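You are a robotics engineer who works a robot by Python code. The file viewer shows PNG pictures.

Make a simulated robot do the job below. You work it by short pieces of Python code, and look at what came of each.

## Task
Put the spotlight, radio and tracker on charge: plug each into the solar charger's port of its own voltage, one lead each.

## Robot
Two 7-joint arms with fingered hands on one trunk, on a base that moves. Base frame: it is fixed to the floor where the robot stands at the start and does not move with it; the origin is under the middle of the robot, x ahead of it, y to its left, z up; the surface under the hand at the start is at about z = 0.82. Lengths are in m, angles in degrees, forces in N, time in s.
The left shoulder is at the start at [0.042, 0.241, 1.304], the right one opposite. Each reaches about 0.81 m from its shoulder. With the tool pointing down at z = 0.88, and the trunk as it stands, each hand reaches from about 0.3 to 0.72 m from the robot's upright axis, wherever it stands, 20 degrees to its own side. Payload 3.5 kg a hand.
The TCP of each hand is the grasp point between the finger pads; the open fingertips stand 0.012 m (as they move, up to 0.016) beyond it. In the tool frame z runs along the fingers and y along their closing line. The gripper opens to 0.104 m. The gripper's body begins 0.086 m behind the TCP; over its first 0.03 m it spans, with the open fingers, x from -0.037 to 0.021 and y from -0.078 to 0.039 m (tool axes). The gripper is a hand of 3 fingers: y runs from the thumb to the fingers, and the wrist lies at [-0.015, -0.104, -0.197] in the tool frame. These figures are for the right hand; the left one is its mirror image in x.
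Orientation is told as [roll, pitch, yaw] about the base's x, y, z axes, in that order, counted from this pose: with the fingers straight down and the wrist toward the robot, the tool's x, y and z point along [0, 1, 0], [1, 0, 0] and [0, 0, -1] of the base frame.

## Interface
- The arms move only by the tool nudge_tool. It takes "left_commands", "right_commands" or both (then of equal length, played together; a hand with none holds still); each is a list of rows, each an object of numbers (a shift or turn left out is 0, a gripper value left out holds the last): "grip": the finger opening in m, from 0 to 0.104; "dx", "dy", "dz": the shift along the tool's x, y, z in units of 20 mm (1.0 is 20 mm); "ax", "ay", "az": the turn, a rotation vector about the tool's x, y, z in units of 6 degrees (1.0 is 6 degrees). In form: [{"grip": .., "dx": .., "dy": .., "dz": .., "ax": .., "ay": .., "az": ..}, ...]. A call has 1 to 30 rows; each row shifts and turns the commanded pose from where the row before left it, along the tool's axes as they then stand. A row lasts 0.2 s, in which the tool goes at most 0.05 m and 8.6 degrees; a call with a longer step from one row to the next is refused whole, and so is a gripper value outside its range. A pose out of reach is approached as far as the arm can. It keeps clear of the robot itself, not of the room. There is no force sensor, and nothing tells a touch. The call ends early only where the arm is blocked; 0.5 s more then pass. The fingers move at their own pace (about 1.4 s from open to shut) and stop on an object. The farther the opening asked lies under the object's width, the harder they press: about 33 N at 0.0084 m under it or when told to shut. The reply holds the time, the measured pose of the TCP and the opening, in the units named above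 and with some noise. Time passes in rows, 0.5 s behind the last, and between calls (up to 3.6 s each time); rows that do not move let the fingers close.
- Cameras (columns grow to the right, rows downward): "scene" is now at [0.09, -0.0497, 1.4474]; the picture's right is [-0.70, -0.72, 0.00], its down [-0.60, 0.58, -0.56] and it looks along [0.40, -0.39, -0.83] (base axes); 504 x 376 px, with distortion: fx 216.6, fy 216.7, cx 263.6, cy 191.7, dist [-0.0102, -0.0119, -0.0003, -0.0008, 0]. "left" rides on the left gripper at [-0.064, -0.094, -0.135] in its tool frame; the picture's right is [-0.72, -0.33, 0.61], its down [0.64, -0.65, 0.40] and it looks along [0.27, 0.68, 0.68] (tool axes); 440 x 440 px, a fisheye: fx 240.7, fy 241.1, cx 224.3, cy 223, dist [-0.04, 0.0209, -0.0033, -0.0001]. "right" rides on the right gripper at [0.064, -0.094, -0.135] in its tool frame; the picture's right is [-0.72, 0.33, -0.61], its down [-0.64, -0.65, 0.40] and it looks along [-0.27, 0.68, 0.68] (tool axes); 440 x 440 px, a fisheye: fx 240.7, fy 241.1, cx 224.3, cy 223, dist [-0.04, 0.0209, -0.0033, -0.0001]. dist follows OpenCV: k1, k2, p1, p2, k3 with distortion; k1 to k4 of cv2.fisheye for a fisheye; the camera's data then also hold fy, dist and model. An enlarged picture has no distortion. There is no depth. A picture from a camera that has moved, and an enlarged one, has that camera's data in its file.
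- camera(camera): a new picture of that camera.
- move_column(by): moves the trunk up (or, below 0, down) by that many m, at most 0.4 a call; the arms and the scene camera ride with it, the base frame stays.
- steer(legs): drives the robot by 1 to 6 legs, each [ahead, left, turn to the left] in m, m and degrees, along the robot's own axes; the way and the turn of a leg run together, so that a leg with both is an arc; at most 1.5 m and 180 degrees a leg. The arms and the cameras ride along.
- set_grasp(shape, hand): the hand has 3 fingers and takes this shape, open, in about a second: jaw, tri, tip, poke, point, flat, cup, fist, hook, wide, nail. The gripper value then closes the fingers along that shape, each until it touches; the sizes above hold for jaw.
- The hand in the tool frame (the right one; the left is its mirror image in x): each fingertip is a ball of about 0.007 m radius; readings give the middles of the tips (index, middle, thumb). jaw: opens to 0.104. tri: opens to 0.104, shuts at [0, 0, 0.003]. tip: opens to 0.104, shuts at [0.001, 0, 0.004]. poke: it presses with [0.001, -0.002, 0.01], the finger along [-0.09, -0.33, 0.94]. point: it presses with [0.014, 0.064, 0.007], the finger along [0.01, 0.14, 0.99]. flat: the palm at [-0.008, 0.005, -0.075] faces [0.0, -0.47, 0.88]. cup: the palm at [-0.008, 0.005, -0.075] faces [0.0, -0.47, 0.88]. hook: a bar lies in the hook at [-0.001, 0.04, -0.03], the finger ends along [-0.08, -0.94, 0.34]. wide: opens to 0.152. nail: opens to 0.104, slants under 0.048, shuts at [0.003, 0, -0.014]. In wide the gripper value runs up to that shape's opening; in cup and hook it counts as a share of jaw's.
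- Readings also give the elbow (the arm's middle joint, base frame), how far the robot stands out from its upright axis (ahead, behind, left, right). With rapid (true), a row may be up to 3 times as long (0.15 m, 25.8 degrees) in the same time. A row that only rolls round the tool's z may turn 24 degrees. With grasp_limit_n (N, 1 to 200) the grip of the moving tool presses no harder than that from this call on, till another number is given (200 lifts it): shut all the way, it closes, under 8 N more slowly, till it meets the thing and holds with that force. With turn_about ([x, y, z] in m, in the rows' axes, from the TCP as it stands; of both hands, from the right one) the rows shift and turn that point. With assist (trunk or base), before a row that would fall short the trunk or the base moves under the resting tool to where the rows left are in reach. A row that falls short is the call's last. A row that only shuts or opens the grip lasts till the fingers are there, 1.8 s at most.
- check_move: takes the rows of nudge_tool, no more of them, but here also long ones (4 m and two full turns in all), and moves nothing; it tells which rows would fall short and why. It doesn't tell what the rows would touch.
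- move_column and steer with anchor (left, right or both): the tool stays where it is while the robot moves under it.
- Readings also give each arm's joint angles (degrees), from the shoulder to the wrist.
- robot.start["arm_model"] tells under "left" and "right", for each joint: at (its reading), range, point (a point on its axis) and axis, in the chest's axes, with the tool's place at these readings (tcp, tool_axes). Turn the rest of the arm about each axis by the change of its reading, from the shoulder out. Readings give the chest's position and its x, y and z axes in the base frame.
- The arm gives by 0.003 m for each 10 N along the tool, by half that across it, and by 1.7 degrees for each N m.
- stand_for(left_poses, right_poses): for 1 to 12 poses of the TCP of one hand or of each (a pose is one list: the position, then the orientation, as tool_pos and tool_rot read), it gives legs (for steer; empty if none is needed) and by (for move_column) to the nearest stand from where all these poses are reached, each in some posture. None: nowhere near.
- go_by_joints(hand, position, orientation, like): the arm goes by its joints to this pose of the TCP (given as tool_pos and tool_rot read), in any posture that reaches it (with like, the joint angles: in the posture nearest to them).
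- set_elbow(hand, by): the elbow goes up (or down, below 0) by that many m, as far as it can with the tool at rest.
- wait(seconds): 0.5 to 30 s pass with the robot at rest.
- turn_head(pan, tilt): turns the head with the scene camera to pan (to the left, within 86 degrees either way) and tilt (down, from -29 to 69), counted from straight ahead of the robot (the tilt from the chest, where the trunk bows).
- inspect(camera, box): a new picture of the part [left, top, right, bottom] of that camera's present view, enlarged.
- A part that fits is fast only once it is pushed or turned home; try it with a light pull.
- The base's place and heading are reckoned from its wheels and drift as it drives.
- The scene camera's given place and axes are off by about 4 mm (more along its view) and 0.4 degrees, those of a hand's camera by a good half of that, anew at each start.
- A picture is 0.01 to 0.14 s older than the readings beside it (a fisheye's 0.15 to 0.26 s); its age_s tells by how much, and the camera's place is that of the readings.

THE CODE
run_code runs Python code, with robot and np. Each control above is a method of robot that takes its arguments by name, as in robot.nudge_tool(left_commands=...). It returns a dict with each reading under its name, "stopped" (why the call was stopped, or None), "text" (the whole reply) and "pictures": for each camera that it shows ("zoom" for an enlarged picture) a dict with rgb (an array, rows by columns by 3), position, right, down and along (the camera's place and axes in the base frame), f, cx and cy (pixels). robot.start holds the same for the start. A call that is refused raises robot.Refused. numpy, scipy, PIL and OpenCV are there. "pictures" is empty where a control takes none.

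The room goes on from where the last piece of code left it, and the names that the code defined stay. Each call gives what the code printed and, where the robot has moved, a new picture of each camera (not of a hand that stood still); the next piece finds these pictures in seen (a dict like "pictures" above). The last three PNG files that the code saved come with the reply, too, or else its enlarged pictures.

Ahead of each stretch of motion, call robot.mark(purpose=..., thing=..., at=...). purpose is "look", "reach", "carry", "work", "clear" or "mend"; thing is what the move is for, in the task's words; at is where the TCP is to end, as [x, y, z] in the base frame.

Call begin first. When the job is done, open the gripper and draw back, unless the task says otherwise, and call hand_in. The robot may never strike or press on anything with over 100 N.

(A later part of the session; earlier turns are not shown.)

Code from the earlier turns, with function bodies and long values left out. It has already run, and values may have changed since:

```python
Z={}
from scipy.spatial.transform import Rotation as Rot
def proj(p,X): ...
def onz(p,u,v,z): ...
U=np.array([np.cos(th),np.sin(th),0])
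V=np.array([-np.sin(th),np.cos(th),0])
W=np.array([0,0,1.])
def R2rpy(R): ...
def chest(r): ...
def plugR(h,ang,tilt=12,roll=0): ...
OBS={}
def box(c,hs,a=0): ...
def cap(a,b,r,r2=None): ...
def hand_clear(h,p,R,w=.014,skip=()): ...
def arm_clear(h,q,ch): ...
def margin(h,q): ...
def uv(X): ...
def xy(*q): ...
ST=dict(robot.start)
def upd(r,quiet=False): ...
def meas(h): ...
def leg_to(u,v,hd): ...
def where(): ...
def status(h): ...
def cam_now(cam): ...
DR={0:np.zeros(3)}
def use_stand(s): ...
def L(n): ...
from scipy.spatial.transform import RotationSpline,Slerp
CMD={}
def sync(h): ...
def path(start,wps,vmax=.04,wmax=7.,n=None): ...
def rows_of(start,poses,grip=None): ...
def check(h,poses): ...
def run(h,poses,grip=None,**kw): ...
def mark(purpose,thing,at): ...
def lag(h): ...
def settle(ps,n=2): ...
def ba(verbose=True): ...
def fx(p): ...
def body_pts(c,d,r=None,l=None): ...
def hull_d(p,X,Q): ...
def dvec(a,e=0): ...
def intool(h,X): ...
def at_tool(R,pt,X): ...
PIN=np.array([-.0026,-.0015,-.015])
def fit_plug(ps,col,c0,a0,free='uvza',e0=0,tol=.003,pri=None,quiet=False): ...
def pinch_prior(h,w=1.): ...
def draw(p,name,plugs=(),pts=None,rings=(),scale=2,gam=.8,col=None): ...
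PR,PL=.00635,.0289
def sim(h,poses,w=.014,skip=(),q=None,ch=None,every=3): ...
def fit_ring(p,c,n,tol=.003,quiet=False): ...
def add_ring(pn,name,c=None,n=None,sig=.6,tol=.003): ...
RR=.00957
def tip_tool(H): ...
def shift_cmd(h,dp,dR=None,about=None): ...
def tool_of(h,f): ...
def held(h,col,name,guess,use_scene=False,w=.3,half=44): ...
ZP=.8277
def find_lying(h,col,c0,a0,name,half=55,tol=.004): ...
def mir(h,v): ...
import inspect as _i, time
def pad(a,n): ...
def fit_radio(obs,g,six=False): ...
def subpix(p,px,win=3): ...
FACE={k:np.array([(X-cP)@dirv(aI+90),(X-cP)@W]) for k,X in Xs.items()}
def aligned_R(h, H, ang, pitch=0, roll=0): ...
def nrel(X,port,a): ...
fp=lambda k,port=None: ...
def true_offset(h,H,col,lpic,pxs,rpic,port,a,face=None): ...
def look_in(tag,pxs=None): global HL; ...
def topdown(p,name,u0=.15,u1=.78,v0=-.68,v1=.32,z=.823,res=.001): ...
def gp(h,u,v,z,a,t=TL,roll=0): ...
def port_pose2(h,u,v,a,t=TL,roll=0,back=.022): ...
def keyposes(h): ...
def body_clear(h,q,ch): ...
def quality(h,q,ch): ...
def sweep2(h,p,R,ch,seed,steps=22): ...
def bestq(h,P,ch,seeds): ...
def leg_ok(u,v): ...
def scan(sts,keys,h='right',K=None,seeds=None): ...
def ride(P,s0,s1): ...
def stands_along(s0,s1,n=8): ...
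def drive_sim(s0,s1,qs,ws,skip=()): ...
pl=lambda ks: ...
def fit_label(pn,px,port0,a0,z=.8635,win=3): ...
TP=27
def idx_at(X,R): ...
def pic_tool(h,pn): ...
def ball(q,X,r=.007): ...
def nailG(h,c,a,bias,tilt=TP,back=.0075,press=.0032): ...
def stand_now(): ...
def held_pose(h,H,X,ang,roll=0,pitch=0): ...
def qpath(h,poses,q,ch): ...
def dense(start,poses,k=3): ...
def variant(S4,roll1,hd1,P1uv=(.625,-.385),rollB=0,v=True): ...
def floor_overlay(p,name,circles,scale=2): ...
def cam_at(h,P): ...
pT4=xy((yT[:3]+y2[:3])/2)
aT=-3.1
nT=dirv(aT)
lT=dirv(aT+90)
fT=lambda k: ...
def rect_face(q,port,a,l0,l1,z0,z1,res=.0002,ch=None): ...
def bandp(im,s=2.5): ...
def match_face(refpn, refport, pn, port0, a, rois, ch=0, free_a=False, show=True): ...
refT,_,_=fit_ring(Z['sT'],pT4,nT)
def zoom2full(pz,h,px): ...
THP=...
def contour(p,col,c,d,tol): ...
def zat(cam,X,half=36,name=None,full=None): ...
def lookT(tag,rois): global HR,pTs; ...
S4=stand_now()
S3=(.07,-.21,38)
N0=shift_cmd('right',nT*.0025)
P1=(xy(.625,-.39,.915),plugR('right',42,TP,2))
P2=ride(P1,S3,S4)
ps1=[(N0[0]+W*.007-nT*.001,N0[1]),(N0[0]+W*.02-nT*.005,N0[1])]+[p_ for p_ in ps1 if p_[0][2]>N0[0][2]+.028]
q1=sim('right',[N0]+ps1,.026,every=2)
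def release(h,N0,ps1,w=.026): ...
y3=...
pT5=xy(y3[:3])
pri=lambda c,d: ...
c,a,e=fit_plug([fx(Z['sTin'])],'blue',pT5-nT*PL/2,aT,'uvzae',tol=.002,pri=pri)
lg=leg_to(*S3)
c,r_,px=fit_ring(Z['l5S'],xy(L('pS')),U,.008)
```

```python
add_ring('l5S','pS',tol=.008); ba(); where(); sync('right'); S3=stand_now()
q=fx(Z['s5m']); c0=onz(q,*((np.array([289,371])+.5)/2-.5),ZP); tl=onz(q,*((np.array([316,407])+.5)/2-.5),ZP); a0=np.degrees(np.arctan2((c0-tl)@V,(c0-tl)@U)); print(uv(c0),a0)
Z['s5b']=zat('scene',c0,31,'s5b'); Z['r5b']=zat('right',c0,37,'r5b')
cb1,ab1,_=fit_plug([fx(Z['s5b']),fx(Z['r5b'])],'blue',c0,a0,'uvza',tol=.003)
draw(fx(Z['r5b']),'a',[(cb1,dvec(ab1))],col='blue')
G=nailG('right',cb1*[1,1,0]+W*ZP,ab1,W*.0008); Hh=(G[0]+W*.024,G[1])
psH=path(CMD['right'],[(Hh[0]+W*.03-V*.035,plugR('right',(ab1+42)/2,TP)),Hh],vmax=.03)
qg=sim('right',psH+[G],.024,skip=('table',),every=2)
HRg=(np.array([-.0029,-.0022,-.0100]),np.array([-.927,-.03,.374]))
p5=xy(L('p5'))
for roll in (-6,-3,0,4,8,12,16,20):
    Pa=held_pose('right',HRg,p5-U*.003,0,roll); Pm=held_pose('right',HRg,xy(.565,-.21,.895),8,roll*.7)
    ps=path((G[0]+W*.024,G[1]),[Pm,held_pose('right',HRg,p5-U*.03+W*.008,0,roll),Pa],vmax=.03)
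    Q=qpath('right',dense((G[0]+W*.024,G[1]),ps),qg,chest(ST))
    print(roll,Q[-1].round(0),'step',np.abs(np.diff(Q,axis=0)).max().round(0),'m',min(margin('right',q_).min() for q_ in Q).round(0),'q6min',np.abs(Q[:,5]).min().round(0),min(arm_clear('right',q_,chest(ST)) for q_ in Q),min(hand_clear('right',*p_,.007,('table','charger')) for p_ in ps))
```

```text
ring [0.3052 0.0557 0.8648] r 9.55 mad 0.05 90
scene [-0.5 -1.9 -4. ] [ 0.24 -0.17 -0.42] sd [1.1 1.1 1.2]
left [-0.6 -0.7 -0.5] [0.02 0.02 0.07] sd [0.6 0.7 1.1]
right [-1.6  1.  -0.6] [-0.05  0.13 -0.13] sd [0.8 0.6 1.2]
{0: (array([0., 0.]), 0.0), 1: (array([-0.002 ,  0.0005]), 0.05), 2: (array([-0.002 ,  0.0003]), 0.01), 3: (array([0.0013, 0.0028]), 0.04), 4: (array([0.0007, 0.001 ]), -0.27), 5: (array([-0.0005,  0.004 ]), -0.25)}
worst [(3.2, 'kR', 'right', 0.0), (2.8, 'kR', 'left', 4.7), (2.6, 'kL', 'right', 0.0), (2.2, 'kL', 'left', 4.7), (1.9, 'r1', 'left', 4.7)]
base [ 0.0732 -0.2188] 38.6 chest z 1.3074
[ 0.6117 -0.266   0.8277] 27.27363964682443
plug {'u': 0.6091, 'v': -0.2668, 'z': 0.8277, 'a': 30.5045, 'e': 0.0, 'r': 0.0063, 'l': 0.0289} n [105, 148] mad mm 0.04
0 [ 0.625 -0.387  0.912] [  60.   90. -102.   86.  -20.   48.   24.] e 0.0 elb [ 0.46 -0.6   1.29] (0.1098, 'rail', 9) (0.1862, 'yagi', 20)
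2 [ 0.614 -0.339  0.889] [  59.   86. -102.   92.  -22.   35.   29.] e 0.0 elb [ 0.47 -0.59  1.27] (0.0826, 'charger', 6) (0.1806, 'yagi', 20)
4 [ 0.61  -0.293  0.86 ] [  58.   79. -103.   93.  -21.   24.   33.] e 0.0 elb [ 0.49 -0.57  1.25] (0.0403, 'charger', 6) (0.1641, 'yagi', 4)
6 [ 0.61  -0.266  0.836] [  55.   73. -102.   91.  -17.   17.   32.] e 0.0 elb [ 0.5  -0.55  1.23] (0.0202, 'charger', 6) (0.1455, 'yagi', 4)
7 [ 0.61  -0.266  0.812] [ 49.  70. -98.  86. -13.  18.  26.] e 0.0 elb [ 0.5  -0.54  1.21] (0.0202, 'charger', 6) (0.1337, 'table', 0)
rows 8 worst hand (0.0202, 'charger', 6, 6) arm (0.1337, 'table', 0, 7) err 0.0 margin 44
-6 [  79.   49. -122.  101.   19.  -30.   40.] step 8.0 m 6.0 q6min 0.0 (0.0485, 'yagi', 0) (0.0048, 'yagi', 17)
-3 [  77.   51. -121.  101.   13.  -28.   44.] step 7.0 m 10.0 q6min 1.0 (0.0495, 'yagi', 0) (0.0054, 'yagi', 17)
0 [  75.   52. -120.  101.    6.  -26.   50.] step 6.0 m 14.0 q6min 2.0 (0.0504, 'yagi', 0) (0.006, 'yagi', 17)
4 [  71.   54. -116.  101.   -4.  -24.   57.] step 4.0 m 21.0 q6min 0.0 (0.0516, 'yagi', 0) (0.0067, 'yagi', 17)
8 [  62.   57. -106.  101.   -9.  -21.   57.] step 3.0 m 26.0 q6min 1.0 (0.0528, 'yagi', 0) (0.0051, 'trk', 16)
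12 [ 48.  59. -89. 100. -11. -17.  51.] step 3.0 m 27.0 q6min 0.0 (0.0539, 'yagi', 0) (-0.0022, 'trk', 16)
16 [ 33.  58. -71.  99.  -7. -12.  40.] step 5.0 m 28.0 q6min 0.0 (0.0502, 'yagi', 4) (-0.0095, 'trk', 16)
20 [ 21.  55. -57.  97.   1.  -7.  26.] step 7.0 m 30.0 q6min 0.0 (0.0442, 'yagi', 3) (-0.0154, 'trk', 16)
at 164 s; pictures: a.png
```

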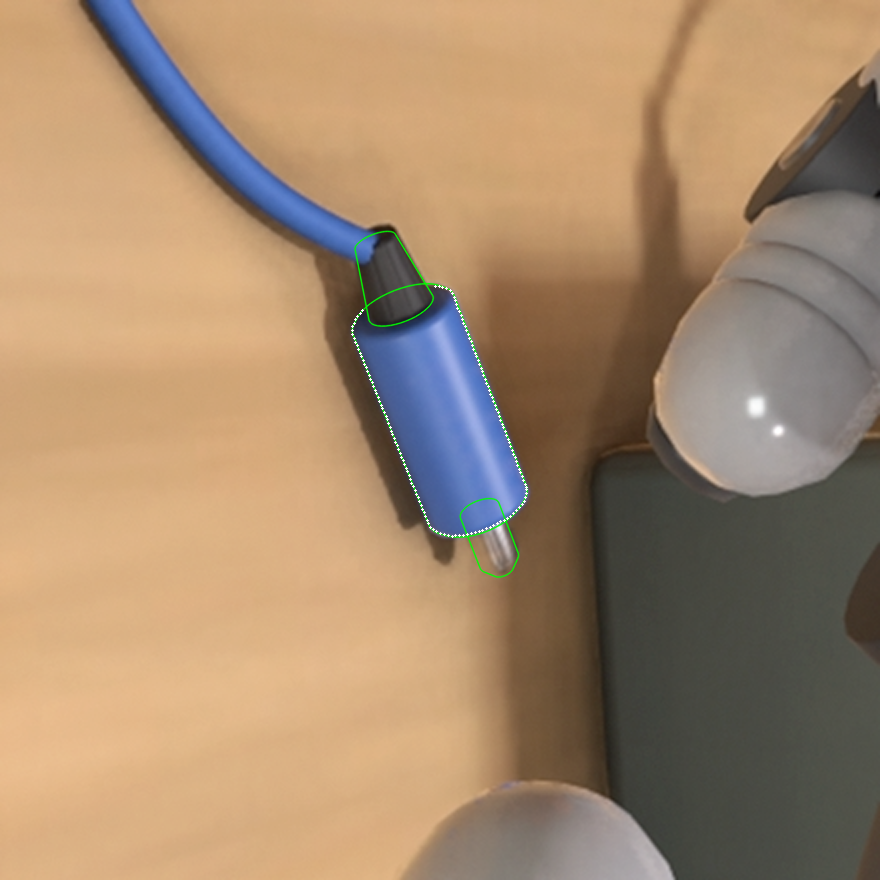

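```python
def carryA(start,H,roll=-3):
    return path(start,[held_pose('right',H,xy(.603,-.235,.888),22,roll*.5),held_pose('right',H,xy(.603,-.175,.893),14,roll),held_pose('right',H,p5-U*.012-V*.006+W*.010,3,roll),held_pose('right',H,p5-U*.008+W*.002,0,roll)],vmax=.022)
TP1=25
G=nailG('right',cb1*[1,1,0]+W*ZP,ab1,W*.0008,tilt=TP1); Hh=(G[0]+W*.024,G[1])
t_=np.radians(21); HRg=(np.array([-.0029,-.0022,-.0100]),np.array([-np.cos(t_),-.03,np.sin(t_)]))
ps=carryA(Hh,HRg); sim('right',ps,.007,skip=('table',),q=qg,every=1)
psH=path(CMD['right'],[(Hh[0]+W*.03-V*.035,plugR('right',(ab1+42)/2,TP1)),Hh],vmax=.03); sim('right',psH,.026,skip=('table',),every=0)
mark('reach','other plug of the blue lead',G[0])
r=run('right',settle(psH,2))
c3,a3,bs=find_lying('right','blue',cb1,ab1,'16')
```

```text
0 [ 0.606 -0.265  0.841] [  62.   73. -109.   93.  -21.   16.   39.] e 0.0 elb [ 0.5  -0.54  1.24] (0.0222, 'charger', 6) (0.1449, 'yagi', 4)
1 [ 0.594 -0.259  0.858] [  72.   75. -119.  100.  -29.   11.   51.] e 0.0 elb [ 0.5  -0.55  1.26] (0.0308, 'charger', 5) (0.1355, 'yagi', 3)
2 [ 0.583 -0.249  0.873] [  88.   74. -135.  105.  -38.    6.   67.] e 0.0 elb [ 0.51 -0.54  1.28] (0.0332, 'charger', 5) (0.1241, 'yagi', 2)
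3 [ 0.581 -0.229  0.88 ] [  99.   67. -147.  108.  -37.   -2.   76.] e 0.0117 elb [ 0.53 -0.51  1.29] (0.0323, 'charger', 5) (0.1169, 'yagi', 2)
4 [ 0.581 -0.208  0.882] [ 100.   62. -147.  109.  -22.   -7.   66.] e 0.0276 elb [ 0.54 -0.48  1.3 ] (0.0271, 'charger', 9) (0.1139, 'yagi', 1)
5 [ 0.581 -0.186  0.882] [  99.   58. -147.  109.  -11.  -11.   60.] e 0.0076 elb [ 0.55 -0.46  1.3 ] (0.024, 'charger', 9) (0.106, 'yagi', 1)
6 [ 0.581 -0.165  0.88 ] [  97.   54. -145.  108.   -5.  -16.   60.] e 0.0 elb [ 0.55 -0.44  1.29] (0.0263, 'charger', 9) (0.0973, 'yagi', 0)
7 [ 0.581 -0.145  0.872] [  93.   51. -141.  106.    0.  -21.   60.] e 0.0 elb [ 0.56 -0.43  1.28] (0.0282, 'charger', 9) (0.0888, 'yagi', 0)
8 [ 0.584 -0.128  0.86 ] [  88.   48. -136.  104.    4.  -26.   60.] e 0.0 elb [ 0.56 -0.41  1.26] (0.0246, 'charger', 6) (0.0812, 'yagi', 0)
9 [ 0.587 -0.124  0.855] [  86.   47. -133.  102.    6.  -27.   59.] e 0.0 elb [ 0.55 -0.41  1.26] (0.0204, 'charger', 6) (0.0808, 'yagi', 0)
rows 10 worst hand (0.0204, 'charger', 6, 9) arm (0.0808, 'yagi', 0, 9) err 0.0276 margin 0
rows 7 worst hand (0.0193, 'charger', 6, 6) arm (0.1473, 'yagi', 4, 6) err 0.0 margin 43
right uvz [ 0.6102 -0.2676  0.835 ] rot [-24.9, -0.2, 100.6] w 0.026 q [  55.6   72.8 -101.5   90.4  -23.9   18.7   40.4] elb [ 0.4995 -0.5448  1.2287] (0.148, 'yagi', 4)
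  lag uvz mm [ 0.3 -1.8 -0.2] deg [0.12 0.19 0.25]
lying: inliers 107 [ 0.6094 -0.2658  0.8277] head 31.3 | by size [ 0.6088 -0.2682  0.8297] 30.7 | pic-cmd mm [-0.2 -0.2  1.6]
at 166 s; pictures: scene, right, a.png
```

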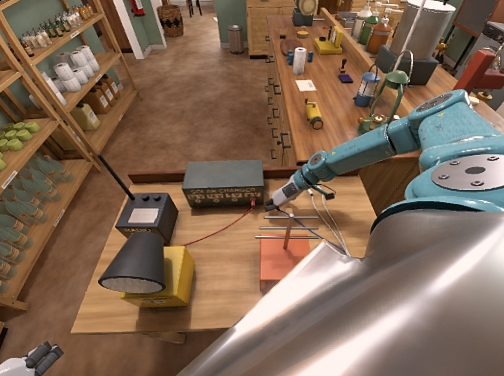

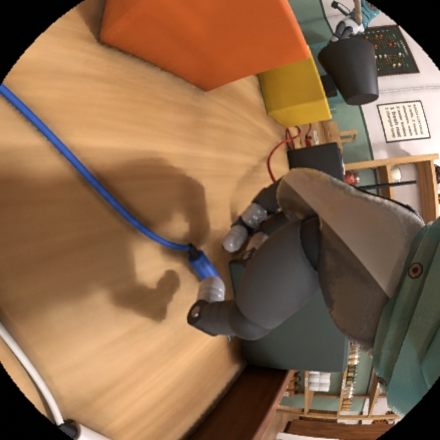

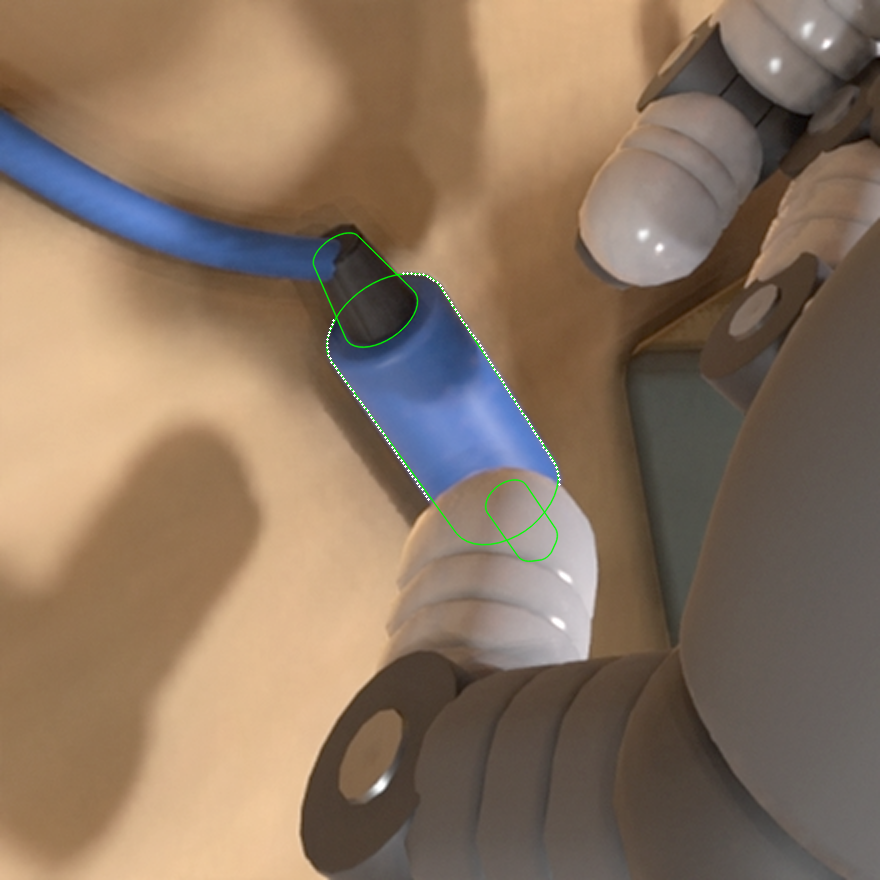

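```python
def pick(c,a,bz,tilt,col,tag,thing):
    G=nailG('right',c,a,W*bz,tilt=tilt)
    ps=[(G[0]+W*z,G[1]) for z in (.016,.009,.004,.001,0)]
    mark('reach',thing,G[0])
    r=run('right',ps); print(ST['right_fingertips'])
    r=upd(robot.nudge_tool(right_commands=[dict(grip=0)],grasp_limit_n=6)); print(ST['right_gripper_width'],ST['right_fingertips'])
    r=upd(robot.nudge_tool(right_commands=[dict(grip=0),dict(grip=0)],grasp_limit_n=20)); print(ST['right_gripper_width'],ST['right_fingertips']); lag('right')
    t_=np.radians(tilt); H=(np.array([.0026-.0065*np.cos(t_),-.0018,-.0143+.0065*np.sin(t_)]),np.array([-np.cos(t_),-.02,np.sin(t_)]))
    return held('right',col,tag,H)
HR=pick(xy(.6092,-.2666,ZP),30.8,.0007,TP1,'blue','17','other plug of the blue lead')
```

```text
right uvz [ 0.6101 -0.2643  0.8161] rot [-25.0, -0.3, 100.6] w 0.0267 q [ 50.3  69.9 -97.7  86.1 -20.2  19.4  35.3] elb [ 0.4982 -0.5378  1.2155] (0.1403, 'charger', 0)
  lag uvz mm [0.1 1.3 4.8] deg [ 0.26  0.15 -0.05]
[[0.0018, 0.0198, -0.0148], [-0.0087, -0.0027, -0.047], [0.0011, -0.0205, -0.0153]]
0.0186 [[0.0031, 0.0151, -0.014], [-0.0087, -0.0027, -0.047], [0.0017, -0.0161, -0.0152]]
0.0106 [[0.0084, 0.0106, -0.0142], [-0.0087, -0.0033, -0.0522], [0.0036, -0.0114, -0.0152]]
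  lag uvz mm [2.  3.4 6.3] deg [ 0.58 -0.   -0.05]
held: inliers 119 uvz [ 0.6075 -0.2641  0.8297] head 42.3 pitch -3.0 in tool [-0.0002 -0.0008 -0.0117] [-0.8636  0.2026  0.4619]
at 169 s; pictures: scene, right, a.png, b.png
```

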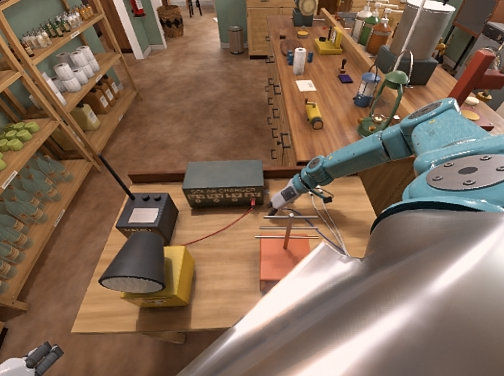

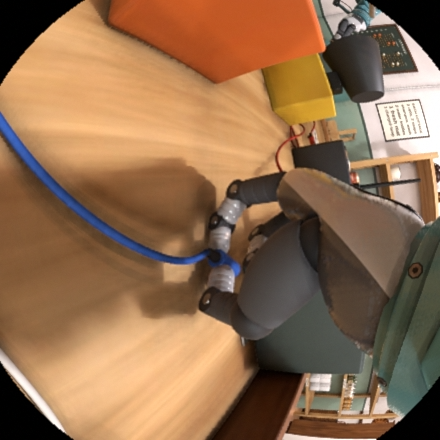

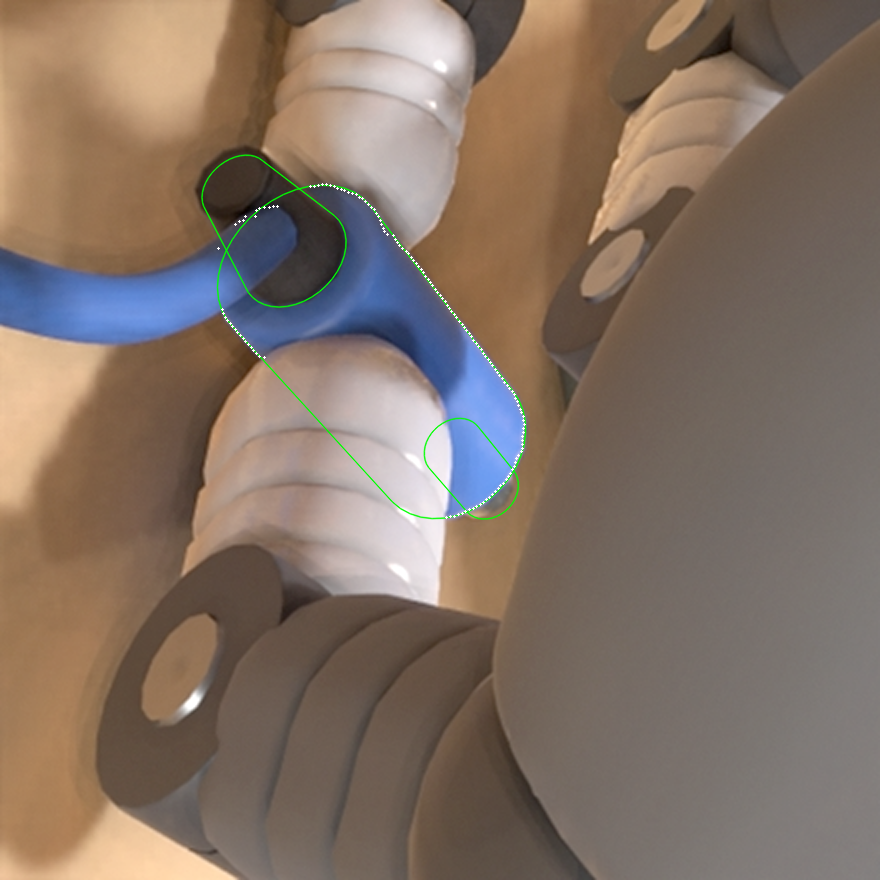

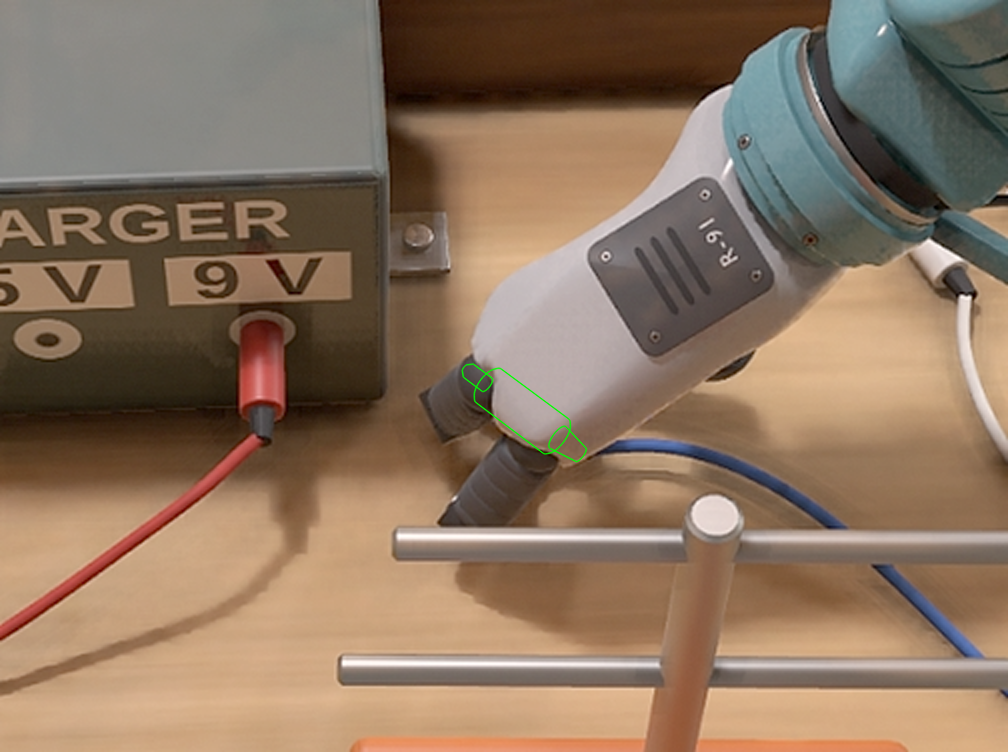

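```python
P=shift_cmd('right',W*.005)
mark('mend','other plug of the blue lead',P[0])
rows=rows_of(CMD['right'],[CMD['right'],CMD['right'],P,P,P]); 
for row in rows: row['grip']=.024
r=upd(robot.nudge_tool(right_commands=rows)); CMD['right']=P; status('right'); lag('right'); print(ST['right_fingertips'])
p,R=meas('right'); c3,a3,bs=find_lying('right','blue',xy(.6075,-.2655,ZP),38,'18',half=44)
pT_,RT_=tool_of('right',cam_now('right')); print((c3-pT_)@RT_)
```

```text
right uvz [ 0.6094 -0.2658  0.8168] rot [-24.9, -0.1, 100.6] w 0.0238 q [ 50.8  70.3 -98.1  86.7 -20.7  19.2  35.9] elb [ 0.5021 -0.5393  1.214 ] (0.1417, 'table', 0)
  lag uvz mm [-0.6 -0.2  0.5] deg [ 0.03  0.14 -0.05]
[[0.0024, 0.0186, -0.0148], [-0.0092, -0.0041, -0.048], [0.0029, -0.02, -0.0144]]
lying: inliers 183 [ 0.6087 -0.2671  0.8277] head 49.5 | by size [ 0.6083 -0.2681  0.8284] 49.7 | pic-cmd mm [-0.7 -0.4  1.4]
[-0.0032 -0.0006 -0.0096]
at 172 s; pictures: scene, right, a.png
```

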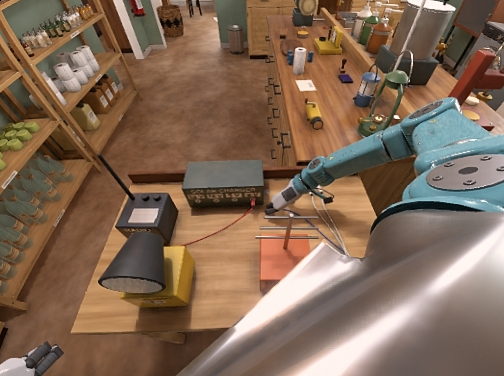

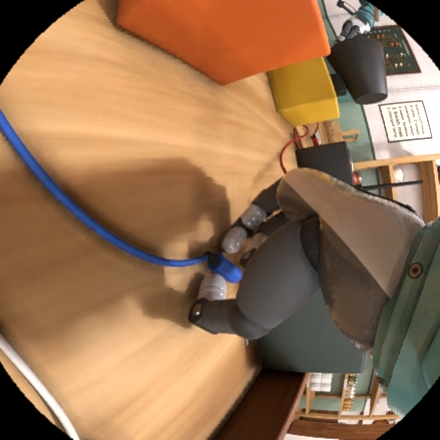

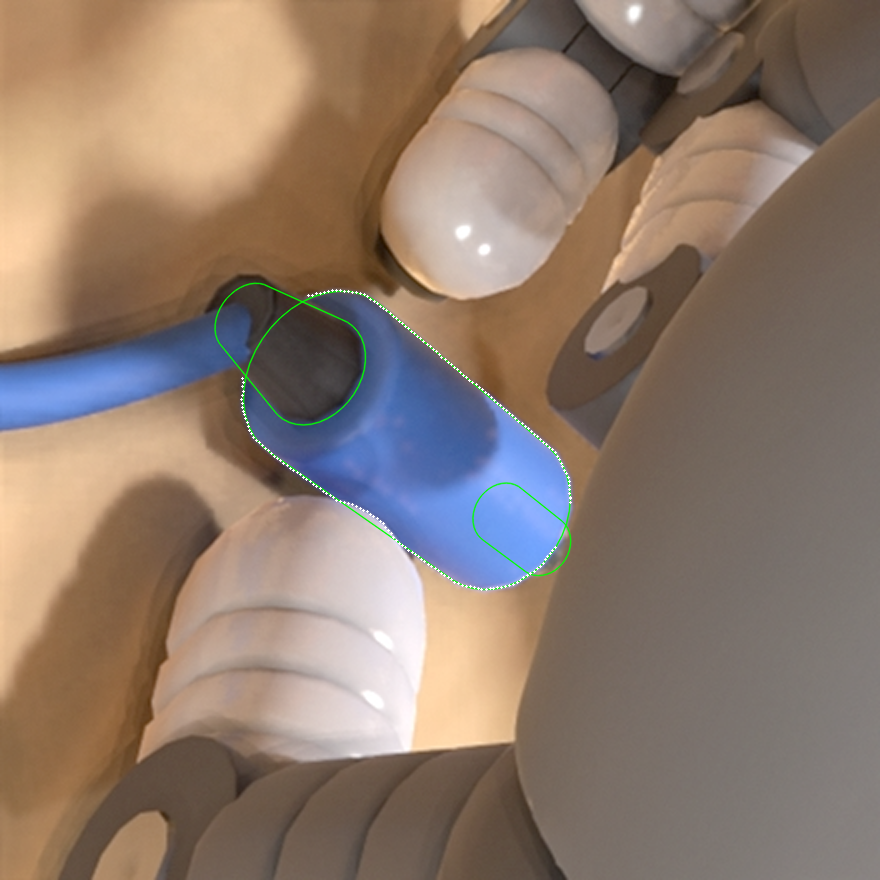

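```python
G=nailG('right',xy(.6092,-.2672,ZP),51,W*-.0011,tilt=TP1)
c0=CMD['right']; sl=Slerp([0,1],Rot.from_matrix([c0[1],G[1]]))
Xp=lambda P:P[0]+P[1]@mir('right',PIN)
ps=[at_tool(sl(f).as_matrix(),mir('right',PIN),Xp(c0)+(Xp(G)-Xp(c0))*f+W*z) for f,z in ((.15,.003),(.45,.005),(.8,.006),(1,.005),(1,.002),(1,0))]
sim('right',ps,.024,skip=('table',),every=0)
mark('mend','other plug of the blue lead',G[0])
r=run('right',ps); print(ST['right_fingertips'])
r=upd(robot.nudge_tool(right_commands=[dict(grip=0)],grasp_limit_n=6)); print(ST['right_gripper_width'],ST['right_fingertips'])
r=upd(robot.nudge_tool(right_commands=[dict(grip=0),dict(grip=0)],grasp_limit_n=20)); print(ST['right_gripper_width'],ST['right_fingertips']); lag('right')
t_=np.radians(TP1); H0=(np.array([.0026-.0065*np.cos(t_),-.0018,-.0143+.0065*np.sin(t_)]),np.array([-np.cos(t_),-.02,np.sin(t_)]))
HR=held('right','blue','19',H0)
```

```text
rows 6 worst hand (0.0213, 'charger', 6, 0) arm (0.1281, 'rail', 0, 5) err 0.0 margin 47
right uvz [ 0.609  -0.2651  0.8153] rot [-25.2, -0.4, 121.0] w 0.0244 q [ 54.1  65.5 -98.7  74.9 -27.7  40.1  28.2] elb [ 0.5074 -0.5137  1.2085] (0.1299, 'rail', 0)
  lag uvz mm [-0.5  0.9  2.2] deg [0.41 0.19 0.15]
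[[0.0022, 0.0201, -0.014], [-0.0094, -0.0035, -0.0469], [0.0029, -0.02, -0.0144]]
0.0157 [[0.003, 0.0141, -0.0136], [-0.0094, -0.0035, -0.0469], [0.0021, -0.0155, -0.014]]
0.0085 [[0.0098, 0.0077, -0.0153], [-0.0089, -0.0037, -0.0529], [0.0018, -0.0124, -0.0163]]
  lag uvz mm [-1.3  3.2  5.8] deg [0.53 0.34 0.05]
held: inliers 130 uvz [ 0.6068 -0.2662  0.8297] head 69.0 pitch -3.6 in tool [-0.0009 -0.0006 -0.0106] [-0.8308  0.3095  0.4626]
at 175 s; pictures: scene, right, a.png, b.png
```

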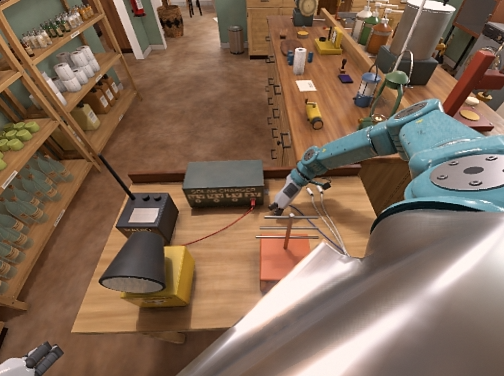

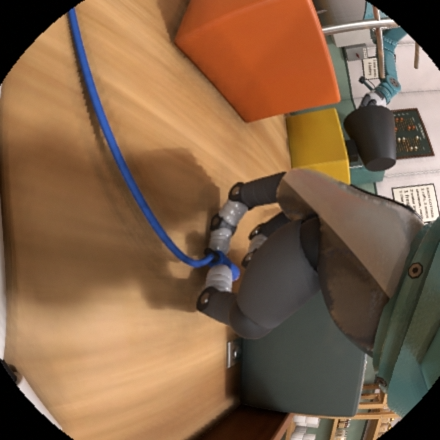

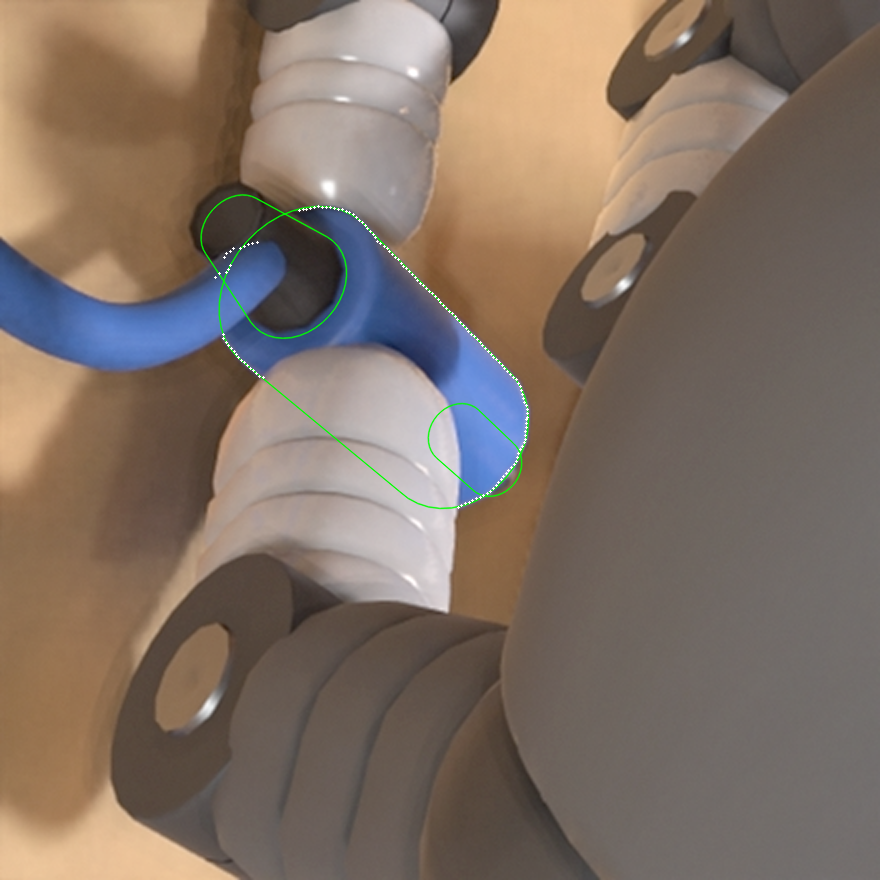

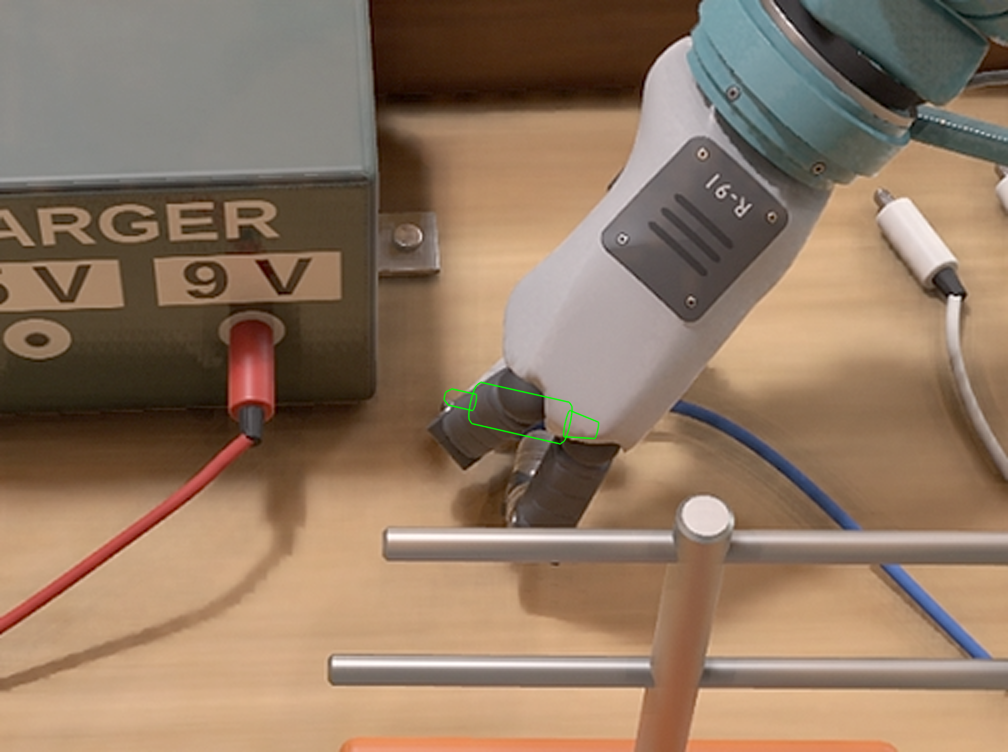

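```python
lift=[(CMD['right'][0]+W*z,CMD['right'][1]) for z in (.005,.011,.018)]
mark('carry','other plug of the blue lead',lift[-1][0])
r=run('right',settle(lift,2)); print(ST['right_fingertips'])
HR=held('right','blue','20',HR)
```

```text
right uvz [ 0.6089 -0.2658  0.8326] rot [-25.1, -0.2, 120.9] w 0.0073 q [ 56.5  68.  -99.4  78.6 -29.8  39.8  31.2] elb [ 0.5124 -0.5237  1.2169] (0.1432, 'charger', 0)
  lag uvz mm [-0.6  0.2  1.5] deg [0.2  0.09 0.05]
[[0.0032, 0.0097, -0.0134], [-0.0083, -0.0018, -0.0589], [0.0047, -0.0131, -0.0145]]
held: inliers 98 uvz [ 0.6094 -0.2685  0.8411] head 54.0 pitch -0.3 in tool [-0.0032 -0.0017 -0.0087] [-0.9023  0.0533  0.4278]
at 176 s; pictures: scene, right, a.png, b.png
```

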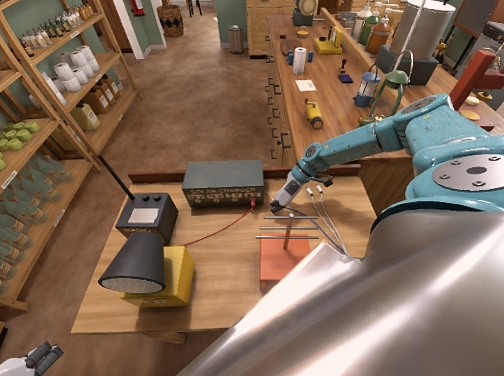

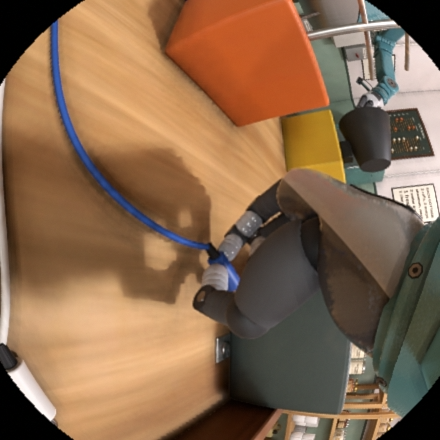

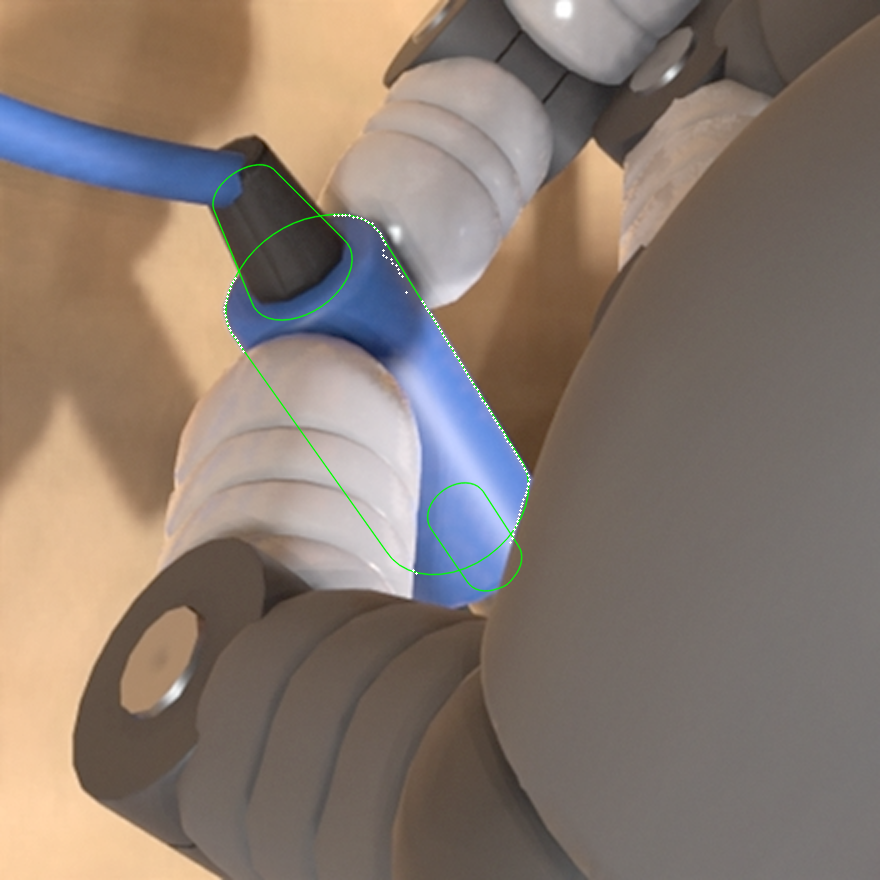

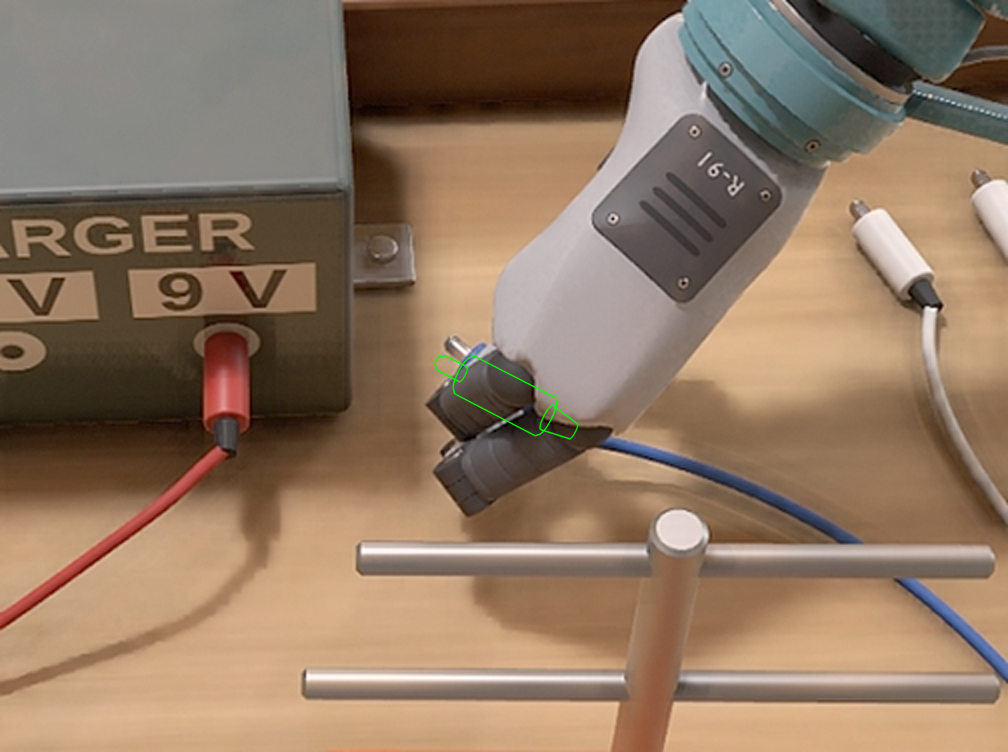

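```python
THP=THP+np.array([-3.,0],np.float32)
def held2(h,col,name,guess=None,w=.3,half=44,use_scene=False):
    f=cam_now(h); p,R=tool_of(h,f); ST[h+'_tool_pos']=list(p); ST[h+'_tool_rot']=list(R2rpy(R))
    b=zat(h,p+R@np.array([-.006,-.0015,-.009]),half,h[0]+name+'p',f); q=fx(b); res=[]
    T=np.array(ST[h+'_fingertips']); m=(T[0]+T[2])/2+[0,0,.002]; t0=np.degrees(np.arcsin(guess[1][2])) if guess else 22; y0=np.degrees(np.arcsin(guess[1][1])) if guess else -2
    for yw in (y0,y0-7,y0+7):
      for tl in (t0,t0-7):
        for bk in (.0055,.009):
            dt=np.array([-np.cos(np.radians(tl)),np.sin(np.radians(yw)),np.sin(np.radians(tl))]); dt/=np.linalg.norm(dt); d=R@dt; c=p+R@(m+dt*bk)
            try: c1,a1,e1=fit_plug([q],col,c,np.degrees(np.arctan2(d@V,d@U)),'uvzae',e0=np.degrees(np.arcsin(d[2])),tol=.002,pri=pinch_prior(h,w),quiet=True)
            except Exception: continue
            Q,s=contour(q,col,c1,dvec(a1,e1),.0007); res.append(((np.abs(hull_d(q,body_pts(c1,dvec(a1,e1)),Q)+.25)/s<.00012).sum(),c1,a1,e1))
    res.sort(key=lambda r_:-r_[0]); print([(int(r_[0]),round(r_[2],1),round(r_[3],1)) for r_ in res[:6]])
    n,c1,a1,e1=res[0]; d=dvec(a1,e1); print('held: uvz',uv(c1),'head %.1f pitch %.1f'%(a1,e1),'in tool',intool(h,c1),d@R)
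    s_=zat('scene',c1+W*.005,24,'s'+name+'p'); draw(q,'a',[(c1,d)],gam=.7,col=col); draw(fx(s_),'b',[(c1,d)],gam=.7)
    return intool(h,c1),d@R
t0=time.time(); HR=held2('right','blue','20b',(None,np.array([-.93,-.08,.36]))); print(time.time()-t0)
```

```text
[(98, np.float64(44.8), np.float64(8.2)), (98, np.float64(44.8), np.float64(8.1)), (98, np.float64(44.8), np.float64(8.2)), (98, np.float64(44.7), np.float64(8.2)), (98, np.float64(44.7), np.float64(8.2)), (98, np.float64(44.8), np.float64(8.1))]
held: uvz [ 0.6104 -0.2695  0.8424] head 44.8 pitch 8.2 in tool [-0.0036 -0.0031 -0.01  ] [-0.9519 -0.1068  0.2871]
13.332733869552612
at 176 s; pictures: a.png, b.png
```

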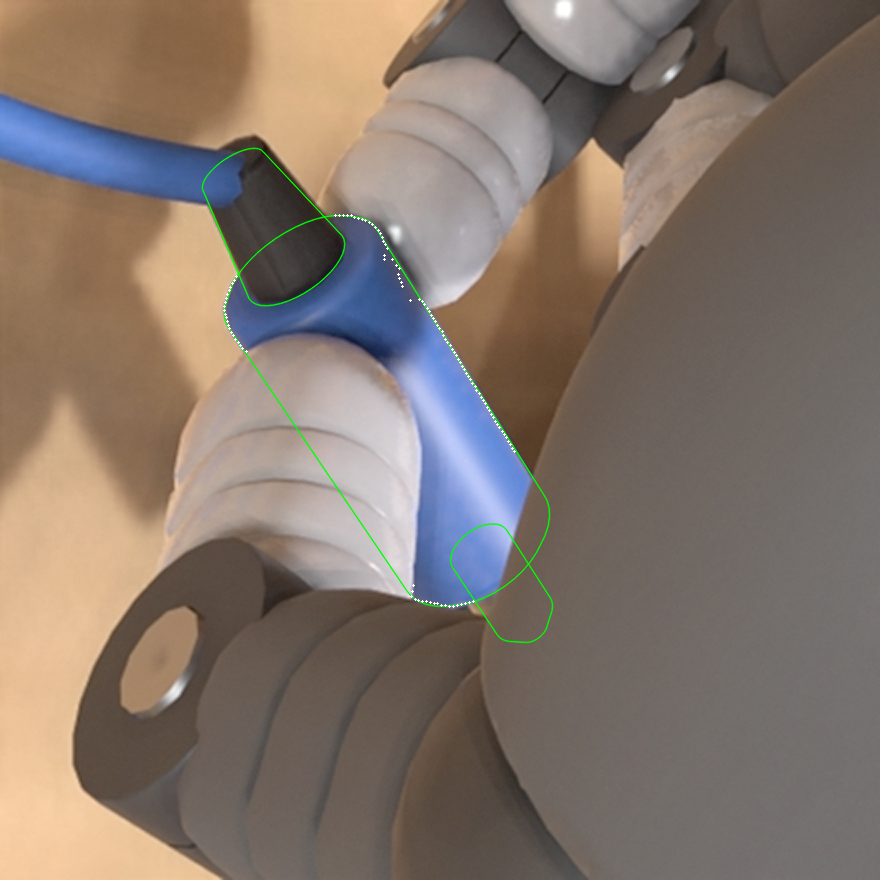

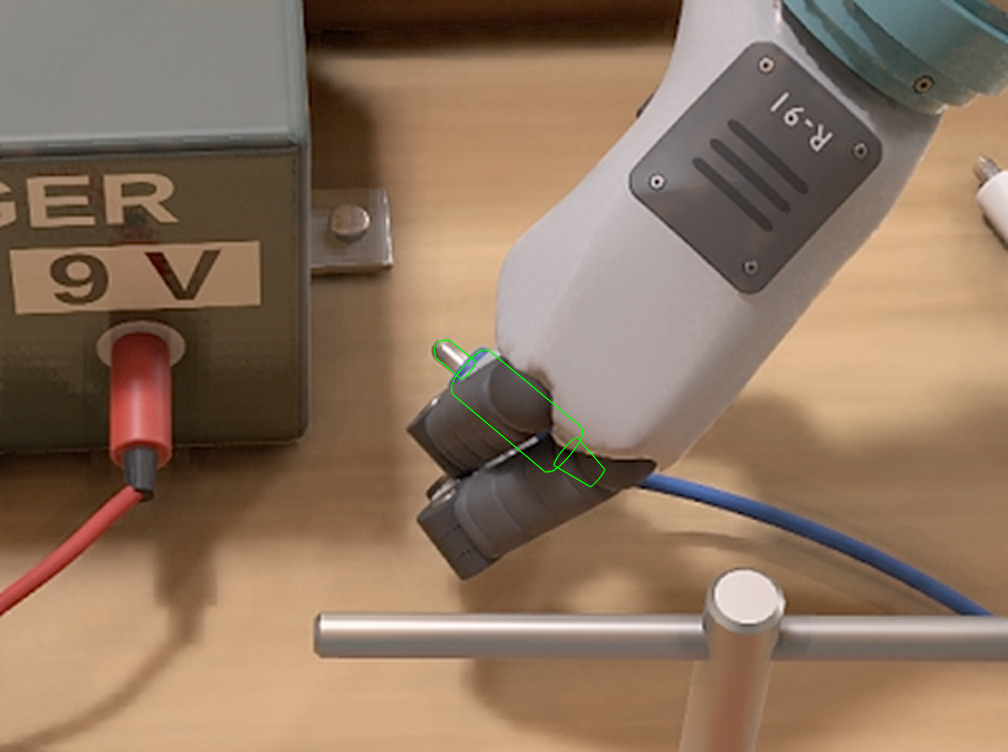

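```python
def carryA(start,H,rm,re):
    return path(start,[held_pose('right',H,xy(.606,-.238,.887),28,rm*.7),held_pose('right',H,xy(.603,-.18,.894),14,rm),held_pose('right',H,p5-U*.013-V*.007+W*.012,3,(rm+re)/2),held_pose('right',H,p5-U*.008+W*.002,0,re)],vmax=.022)
p5=xy(L('p5'))
for rm,re in ((0,0),(4,2),(8,4),(12,4),(12,8),(16,8)):
    ps=carryA(CMD['right'],HR,rm,re); Q=qpath('right',dense(CMD['right'],ps),np.array(ST['right_joint angles']),chest(ST))
    print(rm,re,len(ps),Q[-1].round(0),'step',np.abs(np.diff(Q,axis=0)).max().round(0),'m',min(margin('right',q_).min() for q_ in Q).round(0),'q3min',Q[:,2].min().round(0),min(arm_clear('right',q_,chest(ST)) for q_ in Q),min(hand_clear('right',*p_,.007,('table',)) for p_ in ps),min(hand_clear('right',*p_,.007,('table','charger')) for p_ in ps))
    check('right',ps)
```

```text
0 0 11 [  88.   47. -138.   99.   -4.  -16.   70.] step 18.0 m 0.0 q3min -147.0 (0.0921, 'charger', 0) (0.022, 'charger', 9) (0.0387, 'trk', 16)
check: every row is in reach
4 2 11 [  89.   47. -139.   99.  -17.  -16.   83.] step 5.0 m 2.0 q3min -145.0 (0.0892, 'charger', 0) (0.022, 'charger', 9) (0.0365, 'trk', 16)
check: every row is in reach
8 4 11 [  84.   50. -133.   99.  -16.  -15.   78.] step 4.0 m 12.0 q3min -135.0 (0.0865, 'charger', 0) (0.0222, 'charger', 9) (0.0343, 'trk', 16)
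check: every row is in reach
12 4 11 [  82.   51. -129.   99.  -10.  -15.   70.] step 3.0 m 18.0 q3min -129.0 (0.0865, 'charger', 0) (0.0221, 'charger', 9) (0.0343, 'trk', 16)
check: every row is in reach
12 8 11 [  74.   55. -120.   98.  -18.  -13.   72.] step 3.0 m 27.0 q3min -120.0 (0.0815, 'charger', 0) (0.0222, 'charger', 9) (0.0305, 'trk', 16)
check: every row is in reach
16 8 11 [  69.   57. -114.   98.   -6.  -12.   57.] step 3.0 m 33.0 q3min -114.0 (0.0815, 'charger', 0) (0.0222, 'charger', 9) (0.0305, 'trk', 16)
check: every row is in reach
at 176 s; pictures: scene
```

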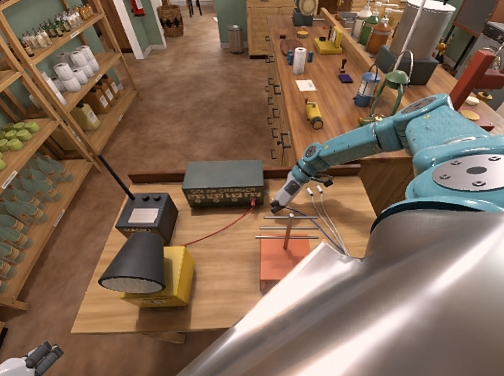

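```python
OBS['pl9']=cap((.617,-.187,.8638),(.579,-.187,.8638),.0065); OBS['cab9']=cap((.579,-.187,.8638),(.53,-.125,.835),.003)
ps=path(CMD['right'],[held_pose('right',HR,xy(.606,-.245,.890),30,9),held_pose('right',HR,xy(.603,-.175,.900),14,12),held_pose('right',HR,p5-U*.013-V*.007+W*.018,3,9),held_pose('right',HR,p5-U*.008+W*.002,0,6)],vmax=.022)
dd=dense(CMD['right'],ps); print(min(hand_clear('right',*p_,.007,('table','charger','trk','yagi')) for p_ in dd))
Q=qpath('right',dd,np.array(ST['right_joint angles']),chest(ST)); print(Q[-1].round(0),min(margin('right',q_).min() for q_ in Q).round(0))
assert min(hand_clear('right',*p_,.007,('table',))[0] for p_ in dd)>.006
mark('carry','blue lead plug to the 5 V port',ps[-1][0])
r=run('right',settle(ps,2)); print(ST['right_fingertips'])
HR=held2('right','blue','21',HR)
f=cam_now('right'); p,R=meas('right'); print('tip',nrel(p+R@tip_tool(HR),p5,0).round(2))
Z['rf21']=zat('right',p5-V*.05+W*.025,80,'rf21',f); draw(fx(Z['rf21']),'c',rings=[(xy(L(k)),U,RR) for k in('p5','p9')],gam=.55)
```

```text
(0.0129, 'cab9', 9)
[  79.   53. -126.   99.  -16.  -14.   73.] 21.0
right uvz [ 0.5842 -0.1205  0.8576] rot [-17.4, -5.8, 76.2] w 0.0079 q [  79.2   52.9 -126.3   98.6  -15.9  -13.6   73.6] elb [ 0.5461 -0.4376  1.2368] (0.0845, 'charger', 0)
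  lag uvz mm [-0.6  0.8  2.2] deg [0.2  0.01 0.19]
[[0.0032, 0.0097, -0.0134], [-0.0083, -0.0018, -0.0589], [0.0034, -0.0131, -0.0147]]
[(93, np.float64(3.0), np.float64(3.4)), (93, np.float64(2.9), np.float64(3.5)), (92, np.float64(2.9), np.float64(3.5)), (92, np.float64(2.9), np.float64(3.4)), (92, np.float64(2.9), np.float64(3.5)), (92, np.float64(2.9), np.float64(3.5))]
held: uvz [ 0.5856 -0.1235  0.8673] head 3.0 pitch 3.4 in tool [-0.0045 -0.0025 -0.0102] [-0.9706 -0.0491  0.2352]
tip [-8.24  3.08  4.99]
at 180 s; pictures: scene, right, a.png, b.png, c.png
```

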